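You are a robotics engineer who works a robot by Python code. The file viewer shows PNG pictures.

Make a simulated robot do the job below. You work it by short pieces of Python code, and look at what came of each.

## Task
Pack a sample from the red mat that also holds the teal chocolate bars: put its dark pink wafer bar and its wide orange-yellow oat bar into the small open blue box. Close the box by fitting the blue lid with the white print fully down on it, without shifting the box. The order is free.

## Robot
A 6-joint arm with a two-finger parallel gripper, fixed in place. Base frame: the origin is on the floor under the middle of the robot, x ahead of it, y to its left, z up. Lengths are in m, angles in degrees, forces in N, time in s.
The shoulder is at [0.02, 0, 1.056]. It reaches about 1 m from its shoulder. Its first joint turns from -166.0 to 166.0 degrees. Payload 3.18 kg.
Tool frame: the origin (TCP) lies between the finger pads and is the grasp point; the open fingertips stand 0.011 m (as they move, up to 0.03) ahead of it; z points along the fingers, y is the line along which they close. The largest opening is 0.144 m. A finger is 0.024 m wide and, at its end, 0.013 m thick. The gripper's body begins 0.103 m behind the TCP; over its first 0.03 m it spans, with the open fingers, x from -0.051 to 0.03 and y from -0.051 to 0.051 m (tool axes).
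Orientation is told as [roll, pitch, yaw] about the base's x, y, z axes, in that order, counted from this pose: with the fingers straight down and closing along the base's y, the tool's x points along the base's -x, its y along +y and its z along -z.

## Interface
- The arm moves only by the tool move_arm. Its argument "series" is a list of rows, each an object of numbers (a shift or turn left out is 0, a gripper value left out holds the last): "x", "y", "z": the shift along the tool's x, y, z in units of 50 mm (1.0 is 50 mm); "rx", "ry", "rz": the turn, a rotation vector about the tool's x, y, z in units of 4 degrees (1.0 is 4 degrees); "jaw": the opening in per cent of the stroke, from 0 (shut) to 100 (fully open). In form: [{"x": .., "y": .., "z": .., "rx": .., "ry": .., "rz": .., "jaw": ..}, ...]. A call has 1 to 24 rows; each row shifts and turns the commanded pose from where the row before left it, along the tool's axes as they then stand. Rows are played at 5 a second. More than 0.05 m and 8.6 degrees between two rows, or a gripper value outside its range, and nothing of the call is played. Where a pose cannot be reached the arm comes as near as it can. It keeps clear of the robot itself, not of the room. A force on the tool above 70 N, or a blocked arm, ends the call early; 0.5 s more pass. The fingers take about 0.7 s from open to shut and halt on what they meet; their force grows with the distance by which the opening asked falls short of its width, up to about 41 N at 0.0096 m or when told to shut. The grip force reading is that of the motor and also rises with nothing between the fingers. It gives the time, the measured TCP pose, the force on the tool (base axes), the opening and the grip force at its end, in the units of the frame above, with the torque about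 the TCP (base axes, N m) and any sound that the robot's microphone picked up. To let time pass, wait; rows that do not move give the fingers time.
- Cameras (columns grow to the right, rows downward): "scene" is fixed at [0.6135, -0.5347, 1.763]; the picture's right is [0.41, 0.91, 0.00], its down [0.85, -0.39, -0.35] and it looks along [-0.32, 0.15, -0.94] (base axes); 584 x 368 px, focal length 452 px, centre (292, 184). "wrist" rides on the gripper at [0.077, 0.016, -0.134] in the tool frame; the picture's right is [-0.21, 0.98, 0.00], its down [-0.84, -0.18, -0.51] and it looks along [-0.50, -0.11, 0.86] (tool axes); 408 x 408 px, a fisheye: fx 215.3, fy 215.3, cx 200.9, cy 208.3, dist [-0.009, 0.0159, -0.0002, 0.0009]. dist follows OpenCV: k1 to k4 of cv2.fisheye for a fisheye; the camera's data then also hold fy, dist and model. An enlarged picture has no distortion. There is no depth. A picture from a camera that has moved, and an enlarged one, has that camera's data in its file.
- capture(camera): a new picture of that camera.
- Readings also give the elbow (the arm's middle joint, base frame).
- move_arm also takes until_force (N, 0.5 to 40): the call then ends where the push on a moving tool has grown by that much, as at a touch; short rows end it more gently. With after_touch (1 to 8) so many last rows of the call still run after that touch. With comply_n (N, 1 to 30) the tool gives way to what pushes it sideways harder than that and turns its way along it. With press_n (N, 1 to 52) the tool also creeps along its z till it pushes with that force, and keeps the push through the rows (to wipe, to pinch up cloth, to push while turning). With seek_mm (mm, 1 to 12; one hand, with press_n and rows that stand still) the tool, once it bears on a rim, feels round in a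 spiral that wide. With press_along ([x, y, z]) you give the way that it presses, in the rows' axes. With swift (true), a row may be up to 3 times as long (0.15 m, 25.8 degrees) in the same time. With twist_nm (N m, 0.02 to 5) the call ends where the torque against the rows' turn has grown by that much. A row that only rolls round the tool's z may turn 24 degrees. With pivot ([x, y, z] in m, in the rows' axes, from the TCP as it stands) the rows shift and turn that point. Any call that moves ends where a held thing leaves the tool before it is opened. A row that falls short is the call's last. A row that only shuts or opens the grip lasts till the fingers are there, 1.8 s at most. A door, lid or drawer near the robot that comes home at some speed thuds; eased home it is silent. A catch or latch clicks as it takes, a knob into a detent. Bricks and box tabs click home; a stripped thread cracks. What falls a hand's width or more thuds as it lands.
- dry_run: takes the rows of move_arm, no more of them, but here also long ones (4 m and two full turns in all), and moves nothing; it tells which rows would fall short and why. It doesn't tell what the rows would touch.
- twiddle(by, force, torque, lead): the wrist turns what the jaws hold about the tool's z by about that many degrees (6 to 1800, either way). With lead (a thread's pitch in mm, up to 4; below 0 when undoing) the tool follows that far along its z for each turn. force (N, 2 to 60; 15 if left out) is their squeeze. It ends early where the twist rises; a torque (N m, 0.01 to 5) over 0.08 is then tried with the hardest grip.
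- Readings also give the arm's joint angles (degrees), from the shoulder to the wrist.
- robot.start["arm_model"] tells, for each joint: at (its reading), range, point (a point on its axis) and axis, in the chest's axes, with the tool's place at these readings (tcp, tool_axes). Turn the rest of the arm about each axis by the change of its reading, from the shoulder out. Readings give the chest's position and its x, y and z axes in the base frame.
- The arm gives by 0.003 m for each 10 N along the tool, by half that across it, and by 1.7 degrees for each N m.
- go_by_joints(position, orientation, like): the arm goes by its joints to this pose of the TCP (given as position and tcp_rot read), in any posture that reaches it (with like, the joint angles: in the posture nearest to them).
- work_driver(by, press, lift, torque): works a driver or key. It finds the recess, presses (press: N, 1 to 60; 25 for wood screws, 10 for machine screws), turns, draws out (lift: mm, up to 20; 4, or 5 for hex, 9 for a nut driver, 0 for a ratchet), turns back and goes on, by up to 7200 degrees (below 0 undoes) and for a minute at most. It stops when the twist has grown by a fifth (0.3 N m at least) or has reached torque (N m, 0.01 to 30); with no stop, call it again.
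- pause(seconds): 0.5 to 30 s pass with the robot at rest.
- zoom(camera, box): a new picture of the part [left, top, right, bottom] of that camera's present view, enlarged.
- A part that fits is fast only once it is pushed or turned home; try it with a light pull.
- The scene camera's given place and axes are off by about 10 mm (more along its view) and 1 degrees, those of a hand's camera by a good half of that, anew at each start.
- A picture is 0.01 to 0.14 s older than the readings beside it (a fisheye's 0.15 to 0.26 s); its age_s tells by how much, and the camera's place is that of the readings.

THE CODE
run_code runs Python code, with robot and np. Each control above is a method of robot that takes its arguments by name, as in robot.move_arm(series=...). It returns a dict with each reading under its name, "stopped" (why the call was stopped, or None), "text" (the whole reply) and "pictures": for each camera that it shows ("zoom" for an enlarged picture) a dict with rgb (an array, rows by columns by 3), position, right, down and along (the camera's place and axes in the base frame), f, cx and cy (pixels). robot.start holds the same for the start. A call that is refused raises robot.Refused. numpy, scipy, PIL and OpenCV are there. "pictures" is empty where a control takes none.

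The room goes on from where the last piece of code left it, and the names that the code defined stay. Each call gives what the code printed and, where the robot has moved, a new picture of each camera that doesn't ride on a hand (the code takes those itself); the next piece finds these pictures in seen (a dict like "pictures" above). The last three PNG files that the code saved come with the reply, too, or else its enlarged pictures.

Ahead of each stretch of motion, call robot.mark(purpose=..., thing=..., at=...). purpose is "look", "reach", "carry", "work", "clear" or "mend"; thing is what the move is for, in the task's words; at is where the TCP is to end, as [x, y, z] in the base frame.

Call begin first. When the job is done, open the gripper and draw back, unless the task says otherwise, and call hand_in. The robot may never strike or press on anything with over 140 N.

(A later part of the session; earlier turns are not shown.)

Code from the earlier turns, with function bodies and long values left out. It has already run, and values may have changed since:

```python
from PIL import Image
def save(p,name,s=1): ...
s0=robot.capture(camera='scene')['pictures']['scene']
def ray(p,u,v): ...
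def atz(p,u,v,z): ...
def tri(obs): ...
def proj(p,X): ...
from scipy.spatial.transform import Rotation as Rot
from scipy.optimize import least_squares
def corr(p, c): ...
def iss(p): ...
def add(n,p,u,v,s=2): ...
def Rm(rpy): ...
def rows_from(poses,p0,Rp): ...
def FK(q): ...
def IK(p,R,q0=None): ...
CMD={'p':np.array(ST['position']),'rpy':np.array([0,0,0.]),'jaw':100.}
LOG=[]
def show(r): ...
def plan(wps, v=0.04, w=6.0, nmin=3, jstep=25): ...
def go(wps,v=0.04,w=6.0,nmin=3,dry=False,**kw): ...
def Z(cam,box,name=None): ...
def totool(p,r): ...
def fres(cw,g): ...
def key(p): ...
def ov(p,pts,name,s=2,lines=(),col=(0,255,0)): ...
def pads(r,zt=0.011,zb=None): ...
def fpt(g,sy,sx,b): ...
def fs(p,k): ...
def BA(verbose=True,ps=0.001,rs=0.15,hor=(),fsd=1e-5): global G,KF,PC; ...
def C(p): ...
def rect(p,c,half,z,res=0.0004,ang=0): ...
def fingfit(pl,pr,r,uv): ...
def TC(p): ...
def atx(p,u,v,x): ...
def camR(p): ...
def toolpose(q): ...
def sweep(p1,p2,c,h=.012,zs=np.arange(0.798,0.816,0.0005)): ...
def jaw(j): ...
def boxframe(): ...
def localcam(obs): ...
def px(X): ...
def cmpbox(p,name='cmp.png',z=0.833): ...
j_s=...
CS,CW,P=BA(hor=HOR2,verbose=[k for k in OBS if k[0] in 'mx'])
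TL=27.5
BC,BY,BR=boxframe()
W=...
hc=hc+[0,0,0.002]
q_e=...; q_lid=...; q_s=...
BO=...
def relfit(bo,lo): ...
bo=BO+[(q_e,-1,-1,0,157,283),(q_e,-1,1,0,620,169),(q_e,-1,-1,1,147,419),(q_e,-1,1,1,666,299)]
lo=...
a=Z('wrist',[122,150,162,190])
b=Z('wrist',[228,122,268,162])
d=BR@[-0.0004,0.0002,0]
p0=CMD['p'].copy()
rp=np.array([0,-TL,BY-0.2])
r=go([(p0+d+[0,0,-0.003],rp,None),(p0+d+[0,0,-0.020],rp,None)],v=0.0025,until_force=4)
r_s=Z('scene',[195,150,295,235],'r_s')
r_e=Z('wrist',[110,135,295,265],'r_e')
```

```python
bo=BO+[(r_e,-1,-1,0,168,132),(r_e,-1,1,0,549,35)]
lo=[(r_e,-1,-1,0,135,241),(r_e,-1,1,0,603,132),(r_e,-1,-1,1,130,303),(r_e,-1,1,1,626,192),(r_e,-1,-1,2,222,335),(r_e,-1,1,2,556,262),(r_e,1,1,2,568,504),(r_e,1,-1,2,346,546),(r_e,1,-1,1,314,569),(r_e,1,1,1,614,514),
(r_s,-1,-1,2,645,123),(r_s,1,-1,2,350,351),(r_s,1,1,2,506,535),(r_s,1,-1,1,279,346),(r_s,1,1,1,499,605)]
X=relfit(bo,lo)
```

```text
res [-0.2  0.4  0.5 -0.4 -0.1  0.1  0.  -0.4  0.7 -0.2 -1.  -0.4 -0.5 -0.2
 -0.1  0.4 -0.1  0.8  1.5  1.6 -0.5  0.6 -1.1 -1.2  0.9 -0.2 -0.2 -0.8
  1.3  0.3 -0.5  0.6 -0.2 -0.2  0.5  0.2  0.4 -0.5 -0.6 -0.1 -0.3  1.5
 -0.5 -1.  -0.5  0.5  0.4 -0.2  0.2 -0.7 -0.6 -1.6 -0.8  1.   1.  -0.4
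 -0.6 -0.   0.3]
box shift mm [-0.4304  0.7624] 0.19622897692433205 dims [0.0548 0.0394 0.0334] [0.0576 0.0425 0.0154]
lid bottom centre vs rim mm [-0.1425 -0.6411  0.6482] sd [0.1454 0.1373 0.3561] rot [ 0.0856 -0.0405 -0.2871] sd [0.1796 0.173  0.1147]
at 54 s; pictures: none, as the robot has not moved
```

```python
CMD['rpy']=np.array([0,-TL,BY-0.2])
d=BR@[0.0001,0.00075,0];p0=CMD['p'].copy();rp=np.array([0,-TL,BY+0.05])
r=go([(p0+d+[0,0,0.0005],rp,None)],v=0.0025,nmin=2)
r_s=Z('scene',[195,150,295,235],'r_s');r_e=Z('wrist',[110,135,295,265],'r_e')
```

```text
{'stopped': None, 'clock': 54.6, 'position': [0.2878, -0.452, 0.8652], 'tcp_rot': [0.2, -27.7, -74.0], 'force': [0.0, 0.5, -0.2], 'moment': [-0.03, 0.03, 0.04], 'opening': 0.0855, 'finger_force': 25.9, 'joint angles': [55.1, 28.3, 0.0, 124.8, -86.6, 8.4, 103.3]} []
at 55 s; pictures: scene, r_s.png, r_e.png
```

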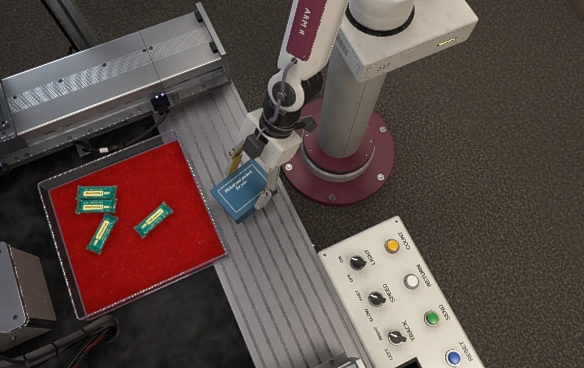

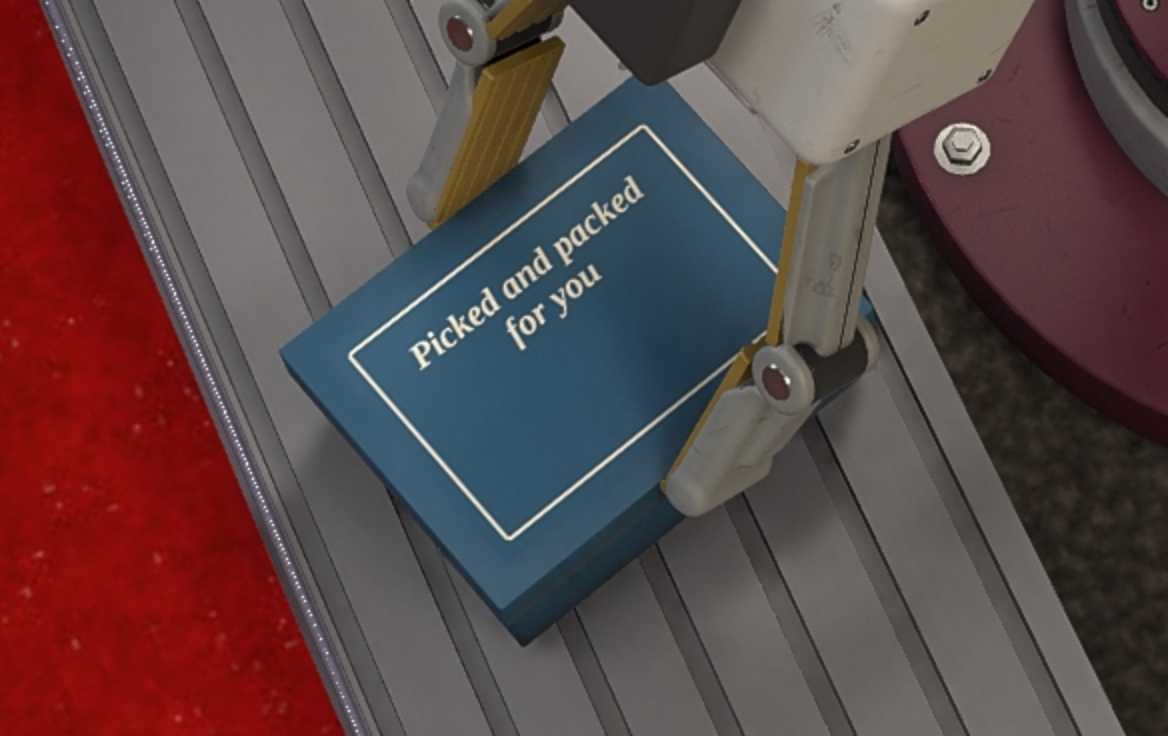

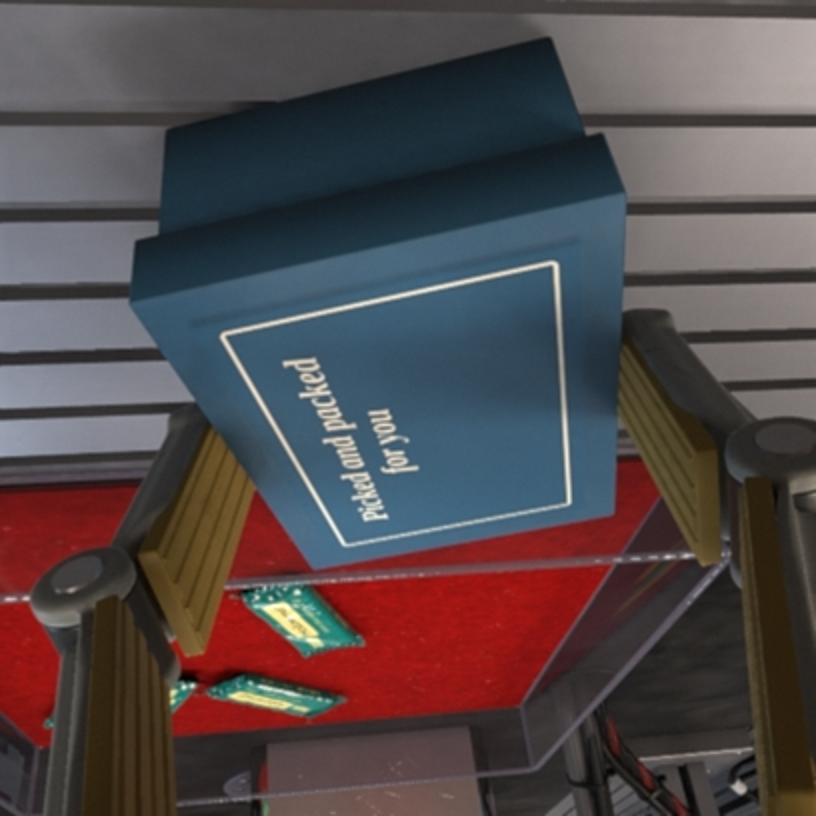

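```python
def LW(e): return [(e,-1,-1,0,135,241),(e,-1,1,0,603,132),(e,-1,-1,1,130,303),(e,-1,1,1,626,192),(e,-1,-1,2,222,335),(e,-1,1,2,556,262),(e,1,1,2,568,504),(e,1,-1,2,346,546),(e,1,-1,1,314,569),(e,1,1,1,614,514)]
bo=BO+[(r_e,-1,-1,0,166,130),(r_e,-1,1,0,549,36)]
lo=LW(r_e)+[(r_s,-1,-1,2,644,126),(r_s,1,-1,2,350,357),(r_s,1,1,2,509,540),(r_s,1,-1,1,279,353),(r_s,1,1,1,503,610)]
X=relfit(bo,lo);cmpbox(r_s)
Image.fromarray(np.clip(128+3*(r_s['rgb'].astype(int)-q_s['rgb']),0,255).astype(np.uint8)).resize((1168,736),Image.BICUBIC).save('d.png')
```

```text
res [-0.9 -0.6  0.8 -0.  -0.2 -0.4 -0.1 -0.3  0.5 -0.1 -0.8 -0.4 -0.  -0.2
 -0.1  0.4 -0.1  0.8  1.7  1.7 -0.4  0.7 -1.  -1.1  1.  -0.3 -0.4 -1.2
  1.5  0.3 -0.5  0.6 -0.2 -0.2  0.6  0.2  0.3 -0.3 -0.6 -0.2 -0.3  1.5
 -0.6 -0.9 -0.6  0.6  0.4 -0.1  0.1 -1.4 -0.5 -1.  -0.7  0.8  0.7 -0.
 -0.8 -0.5  0.3]
box shift mm [-0.4044  0.8279] 0.18869331506583378 dims [0.0547 0.0394 0.0334] [0.0576 0.0425 0.0154]
lid bottom centre vs rim mm [0.3158 0.079  0.3632] sd [0.1452 0.137  0.3562] rot [0.024  0.0487 0.2947] sd [0.1798 0.1732 0.1146]
at 55 s; pictures: cmp.png, d.png
```

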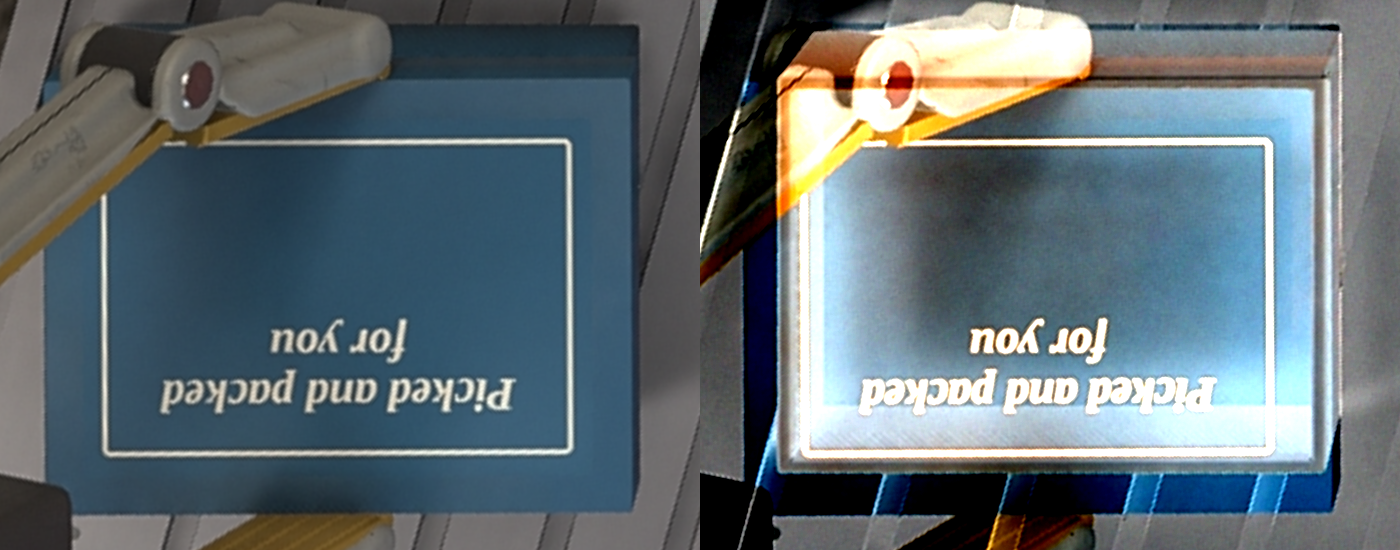

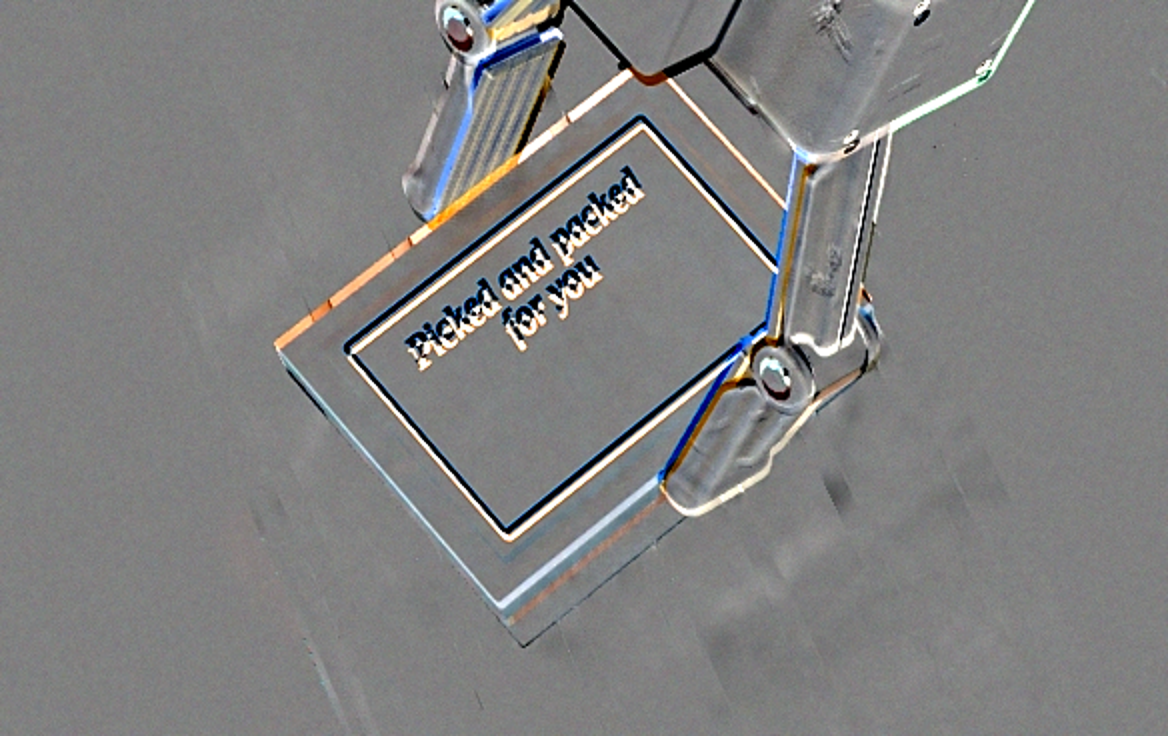

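```python
d=BR@[-0.0002,0.0001,0];p0=CMD['p'].copy()
r=go([(p0+d+[0,0,-0.0015],None,None),(p0+d+[0,0,-0.0155],None,None)],v=0.002,until_force=5)
CMD['rpy']=rp.copy()
r_s=Z('scene',[195,150,295,235],'r_s');r_e=Z('wrist',[110,135,295,265],'r_e')
```

```text
{'stopped': "stopped in row 10: the force on the tool changed by as much as was asked; the commanded pose now lies on the row's line, as far along as the tool got", 'clock': 57.5, 'position': [0.2879, -0.4511, 0.8503], 'tcp_rot': [0.0, -27.6, -73.8], 'force': [0.9, -0.7, 2.0], 'moment': [0.02, 0.05, 0.0], 'opening': 0.0855, 'finger_force': 26.3, 'joint angles': [55.1, 30.3, 0.0, 125.1, -101.3, 8.6, 118.2]} []
clock: 57.5
position: [0.2879, -0.4511, 0.8503]
tcp_rot: [0.0, -27.6, -73.8]
force: [0.9, -0.7, 2.0]
moment: [0.02, 0.05, 0.0]
opening: 0.0855
finger_force: 26.3
joint angles: [55.1, 30.3, 0.0, 125.1, -101.3, 8.6, 118.2]
elbow: [0.1527, -0.1891, 1.3747]
joints allow a turn about the tool's z of: [60.0, -290.0]
chest position: [0.0, -0.0008, 1.0565]
chest axes: [[1.0, 0.0, 0.0], [0.0, 1.0, 0.0], [0.0, 0.0, 1.0]]
stopped in row 10: the force on the tool changed by as much as was asked; the commanded pose now lies on the row's line, as far along as the tool got
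at 57 s; pictures: scene, r_s.png, r_e.png
```

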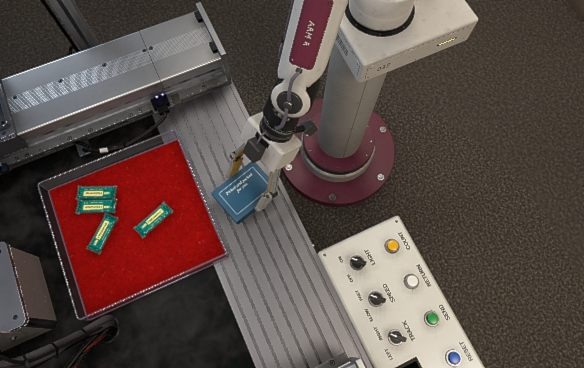

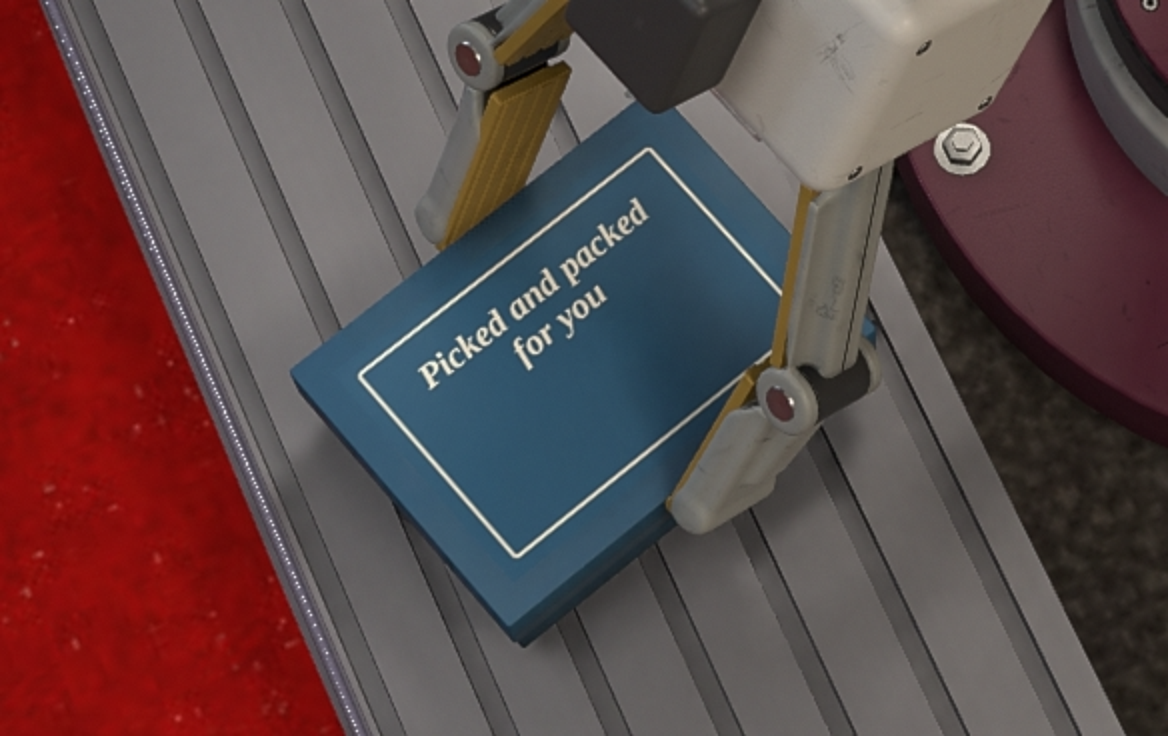

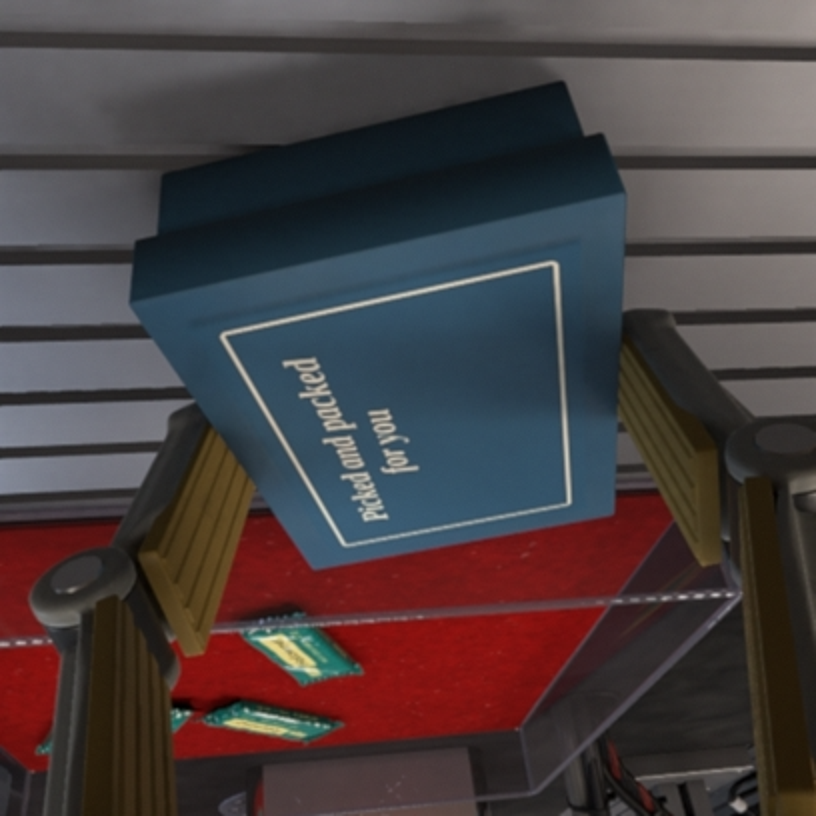

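```python
bo=BO+[(r_e,-1,-1,0,162,174),(r_e,-1,1,0,563,80)]
lo=LW(r_e)+[(r_s,-1,-1,2,650,149),(r_s,1,-1,2,360,377),(r_s,1,1,2,516,557),(r_s,1,-1,1,290,373),(r_s,1,1,1,510,626)]
X=relfit(bo,lo)
robot.mark(purpose='work',thing='blue lid with the white print',at=[0.2879,-0.4511,0.850])
dn=Rm(CMD['rpy']).T@[0,0,-1]
r=robot.move_arm(series=[{'z':0}]*7,press_n=15,press_along=[float(a) for a in dn]);LOG.append(r);print(r['text'])
t_s=Z('scene',[195,150,295,235],'t_s');t_e=Z('wrist',[110,135,295,265],'t_e')
```

```text
res [-0.2  0.4  0.5 -0.3  0.1 -0.4  0.  -0.4  0.8 -0.2 -1.2 -0.5 -0.5 -0.
 -0.2  0.9  0.   1.   1.8  1.5 -0.5  0.8 -0.8 -1.3  1.  -0.5  0.5 -1.3
  1.1  0.4 -0.6  0.7 -0.2 -0.1  0.4  0.3  0.4 -0.5 -0.7  0.2 -0.3  1.6
 -0.5 -1.  -0.5  0.6  0.3 -0.3  0.2 -2.1 -1.3 -1.5 -1.   1.2  1.2 -0.3
 -1.  -0.1  0.6]
box shift mm [-0.4552  0.8122] 0.1428881547303164 dims [0.0548 0.0394 0.0335] [0.0576 0.0425 0.0154]
lid bottom centre vs rim mm [  0.1539   0.4252 -13.6236] sd [0.1478 0.1322 0.3455] rot [-0.0776  0.0713  0.335 ] sd [0.1823 0.1742 0.114 ]
clock: 59.0
position: [0.2863, -0.4506, 0.8516]
tcp_rot: [0.1, -28.0, -73.8]
force: [-0.1, 0.4, 14.0]
mean force: [0.38, 0.17, 12.45]
moment: [-0.07, 0.05, 0.03]
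opening: 0.0855
finger_force: 25.5
joint angles: [55.0, 30.4, 0.0, 125.4, -106.4, 9.0, 123.3]
elbow: [0.1551, -0.1877, 1.3763]
joints allow a turn about the tool's z of: [50.0, -300.0]
chest position: [-0.0001, -0.0006, 1.0565]
chest axes: [[1.0, 0.0, 0.0001], [0.0, 1.0, -0.0002], [-0.0001, 0.0002, 1.0]]
at 59 s; pictures: scene, t_s.png, t_e.png
```

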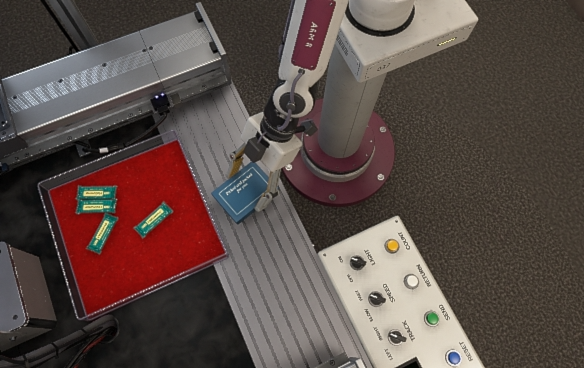

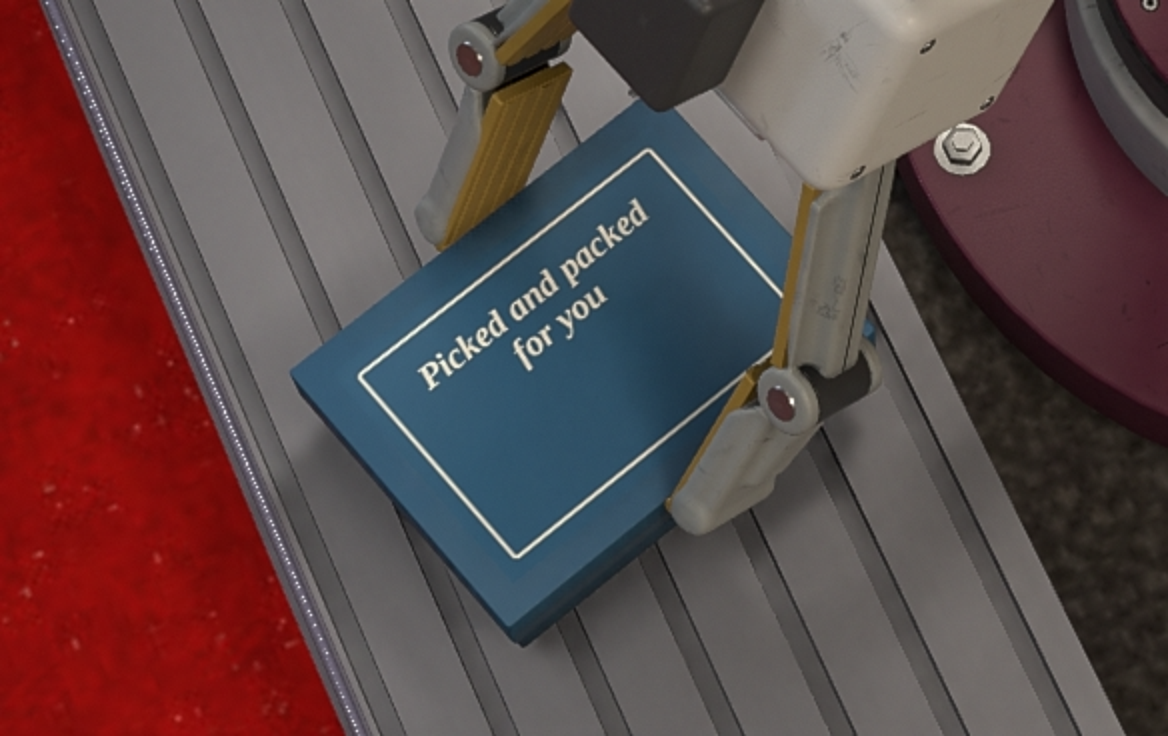

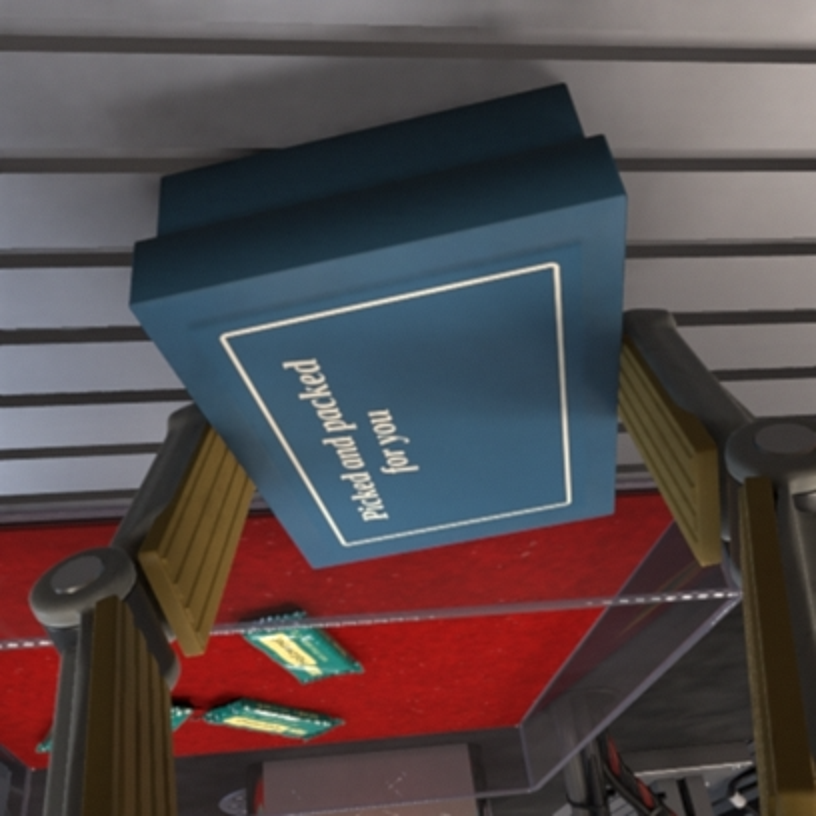

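```python
robot.mark(purpose='clear',thing='blue lid with the white print',at=[0.30,-0.40,0.97])
r=jaw(78)
CMD['p']=np.array(r['position'])
if r['opening']>0.10:
    r=go([([0.287,-0.447,0.885],[0,-25,-73.5],82),([0.30,-0.385,0.975],[0,-12,-68],100)],v=0.025,w=4)
    r=robot.pause(seconds=0.5)
u_s=Z('scene',[195,150,295,235],'u_s');w6=robot.capture(camera='wrist')['pictures']['wrist']
uv=proj(C(w6),BC)[0];u_e=Z('wrist',[uv[0]-50,uv[1]-52,uv[0]+50,uv[1]+45],'u_e')
s2=robot.capture(camera='scene')['pictures']['scene']
Image.fromarray(np.clip(128+2*(s2['rgb'].astype(int)-s0['rgb']),0,255).astype(np.uint8)).resize((1168,736),Image.BICUBIC).save('d.png')
```

```text
{'stopped': None, 'clock': 61.3, 'position': [0.2871, -0.4506, 0.851], 'tcp_rot': [0.1, -28.0, -73.8], 'force': [0.5, -0.7, 0.2], 'moment': [-0.01, 0.0, 0.0], 'opening': 0.1129, 'finger_force': 0.2, 'joint angles': [55.0, 30.2, 0.0, 125.6, -106.1, 9.0, 123.0]} []
{'stopped': None, 'clock': 63.7, 'position': [0.3006, -0.3851, 0.9699], 'tcp_rot': [0.1, -12.1, -68.1], 'force': [0.4, 0.4, -0.2], 'moment': [0.0, 0.01, -0.02], 'opening': 0.1422, 'finger_force': 0.1, 'joint angles': [52.2, 16.1, 0.0, 115.3, -5.4, 37.1, 19.8]} []
at 64 s; pictures: scene, u_s.png, u_e.png, d.png
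```

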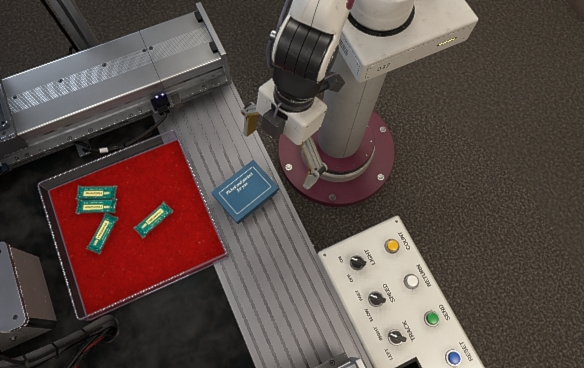

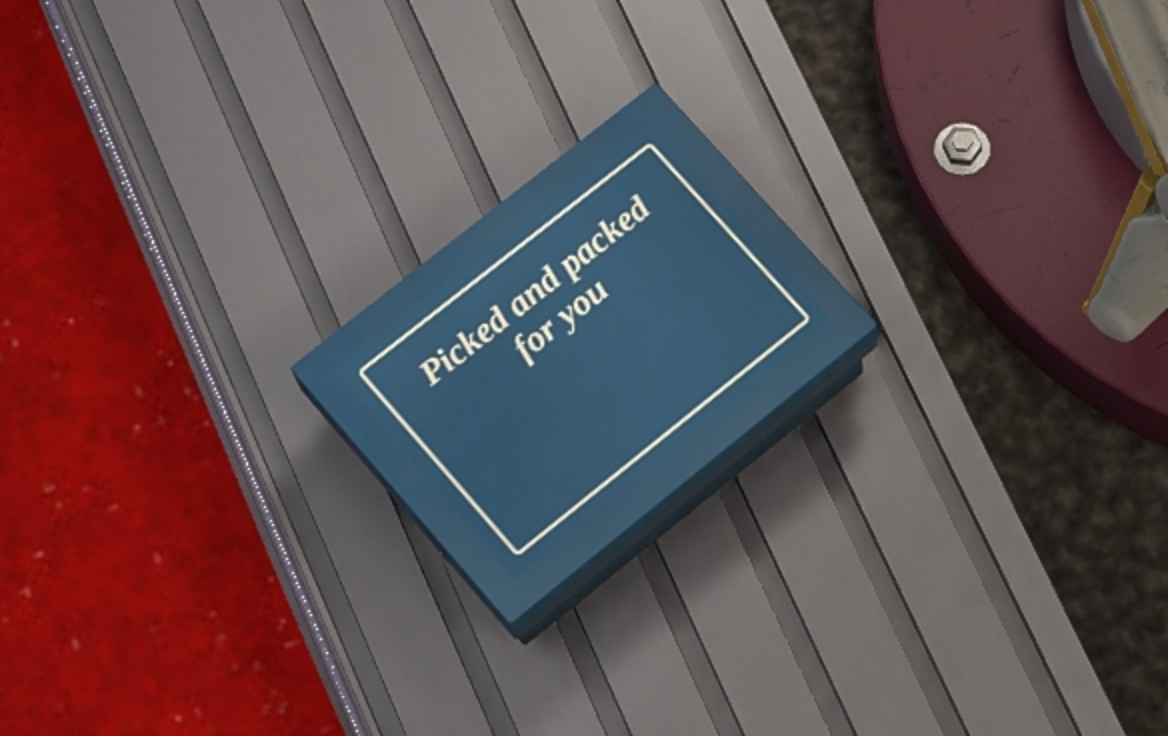

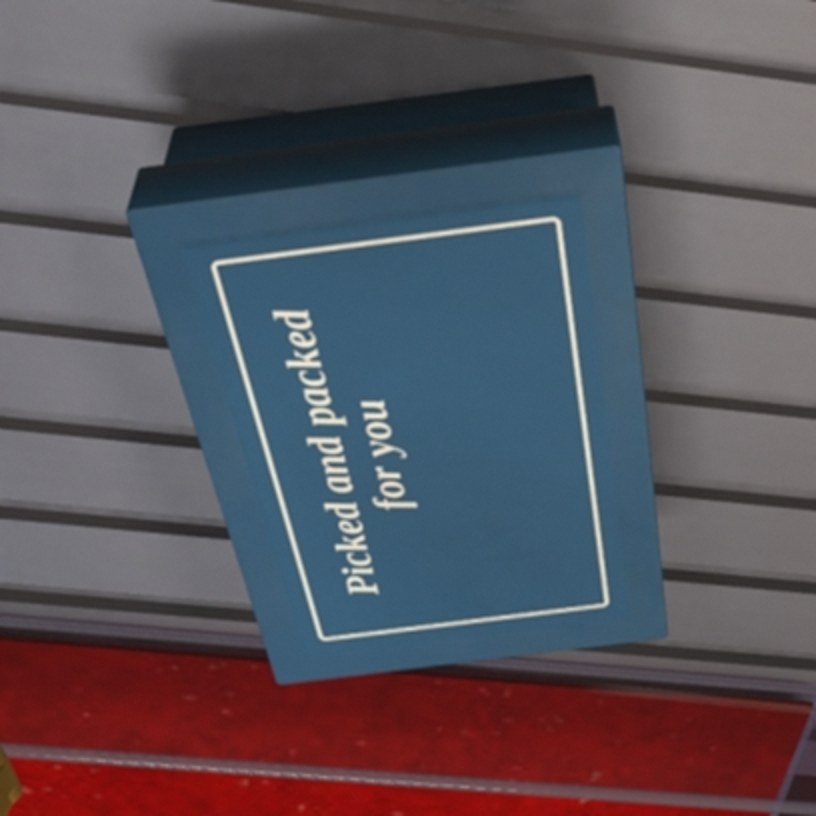

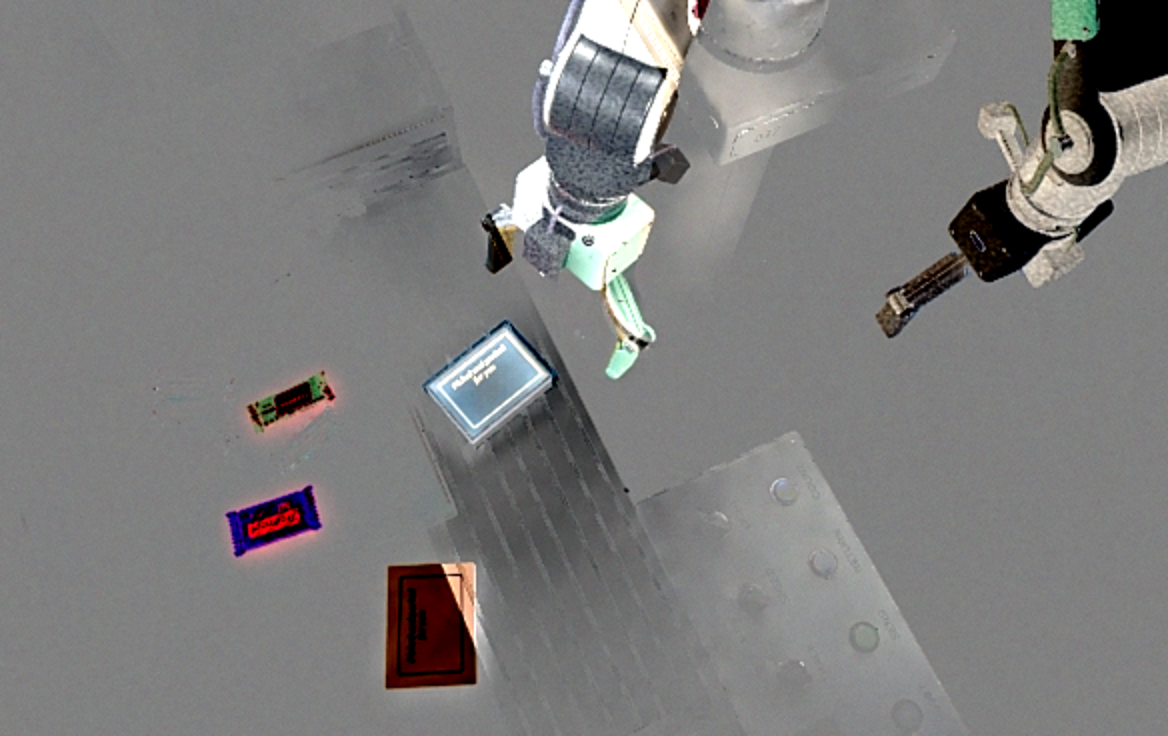

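```python
bo=[(u_s,-1,1,0,862,371),(u_s,1,1,0,526,644),(u_e,-1,-1,0,174,128),(u_e,-1,1,0,593,74)]
lo=[(u_e,-1,-1,0,138,169),(u_e,-1,1,0,613,105),(u_e,-1,-1,1,126,211),(u_e,-1,1,1,621,144),(u_e,1,-1,1,278,686),(u_e,1,1,1,668,636),(u_e,-1,-1,2,213,264),(u_e,-1,1,2,558,217),(u_e,1,1,2,607,603),(u_e,1,-1,2,321,639),
(u_s,-1,-1,2,651,144),(u_s,1,-1,2,361,373),(u_s,1,1,2,517,554),(u_s,-1,1,2,808,318),(u_s,1,-1,1,291,369),(u_s,1,1,1,511,623),(u_s,-1,-1,1,656,82),(u_s,-1,1,1,877,323)]
X=relfit(bo,lo)
```

```text
res [-0.4  0.2  1.3  0.   0.2  0.3 -0.5  0.4  0.1 -0.  -0.8 -0.6 -0.2  1.3
  0.1 -0.3  0.   0.2  0.2 -0.7  0.4 -0.1 -0.3 -0.  -0.9  0.2 -0.1 -0.3
  0.2  0.5 -1.4 -0.5  0.2 -0.3 -0.1  0.5  0.7  0.3  0.7  0.3  0.4 -1.8
 -0.3 -1.3 -0.9  1.4  0.6  0.8  0.5 -0.4 -1.   0.2  0.3 -0.5 -0.3  0.7
  0.7]
box shift mm [-1.2177  0.8626] 0.07975690414381871 dims [0.0547 0.0396 0.0333] [0.0576 0.0425 0.0154]
lid bottom centre vs rim mm [  0.093   -0.0926 -13.2684] sd [0.1755 0.1652 0.447 ] rot [-0.2097  0.2384  0.367 ] sd [0.204  0.1834 0.1385]
at 64 s; pictures: none, as the robot has not moved
```

Request:
hand_in()

```text
Handed in.
```

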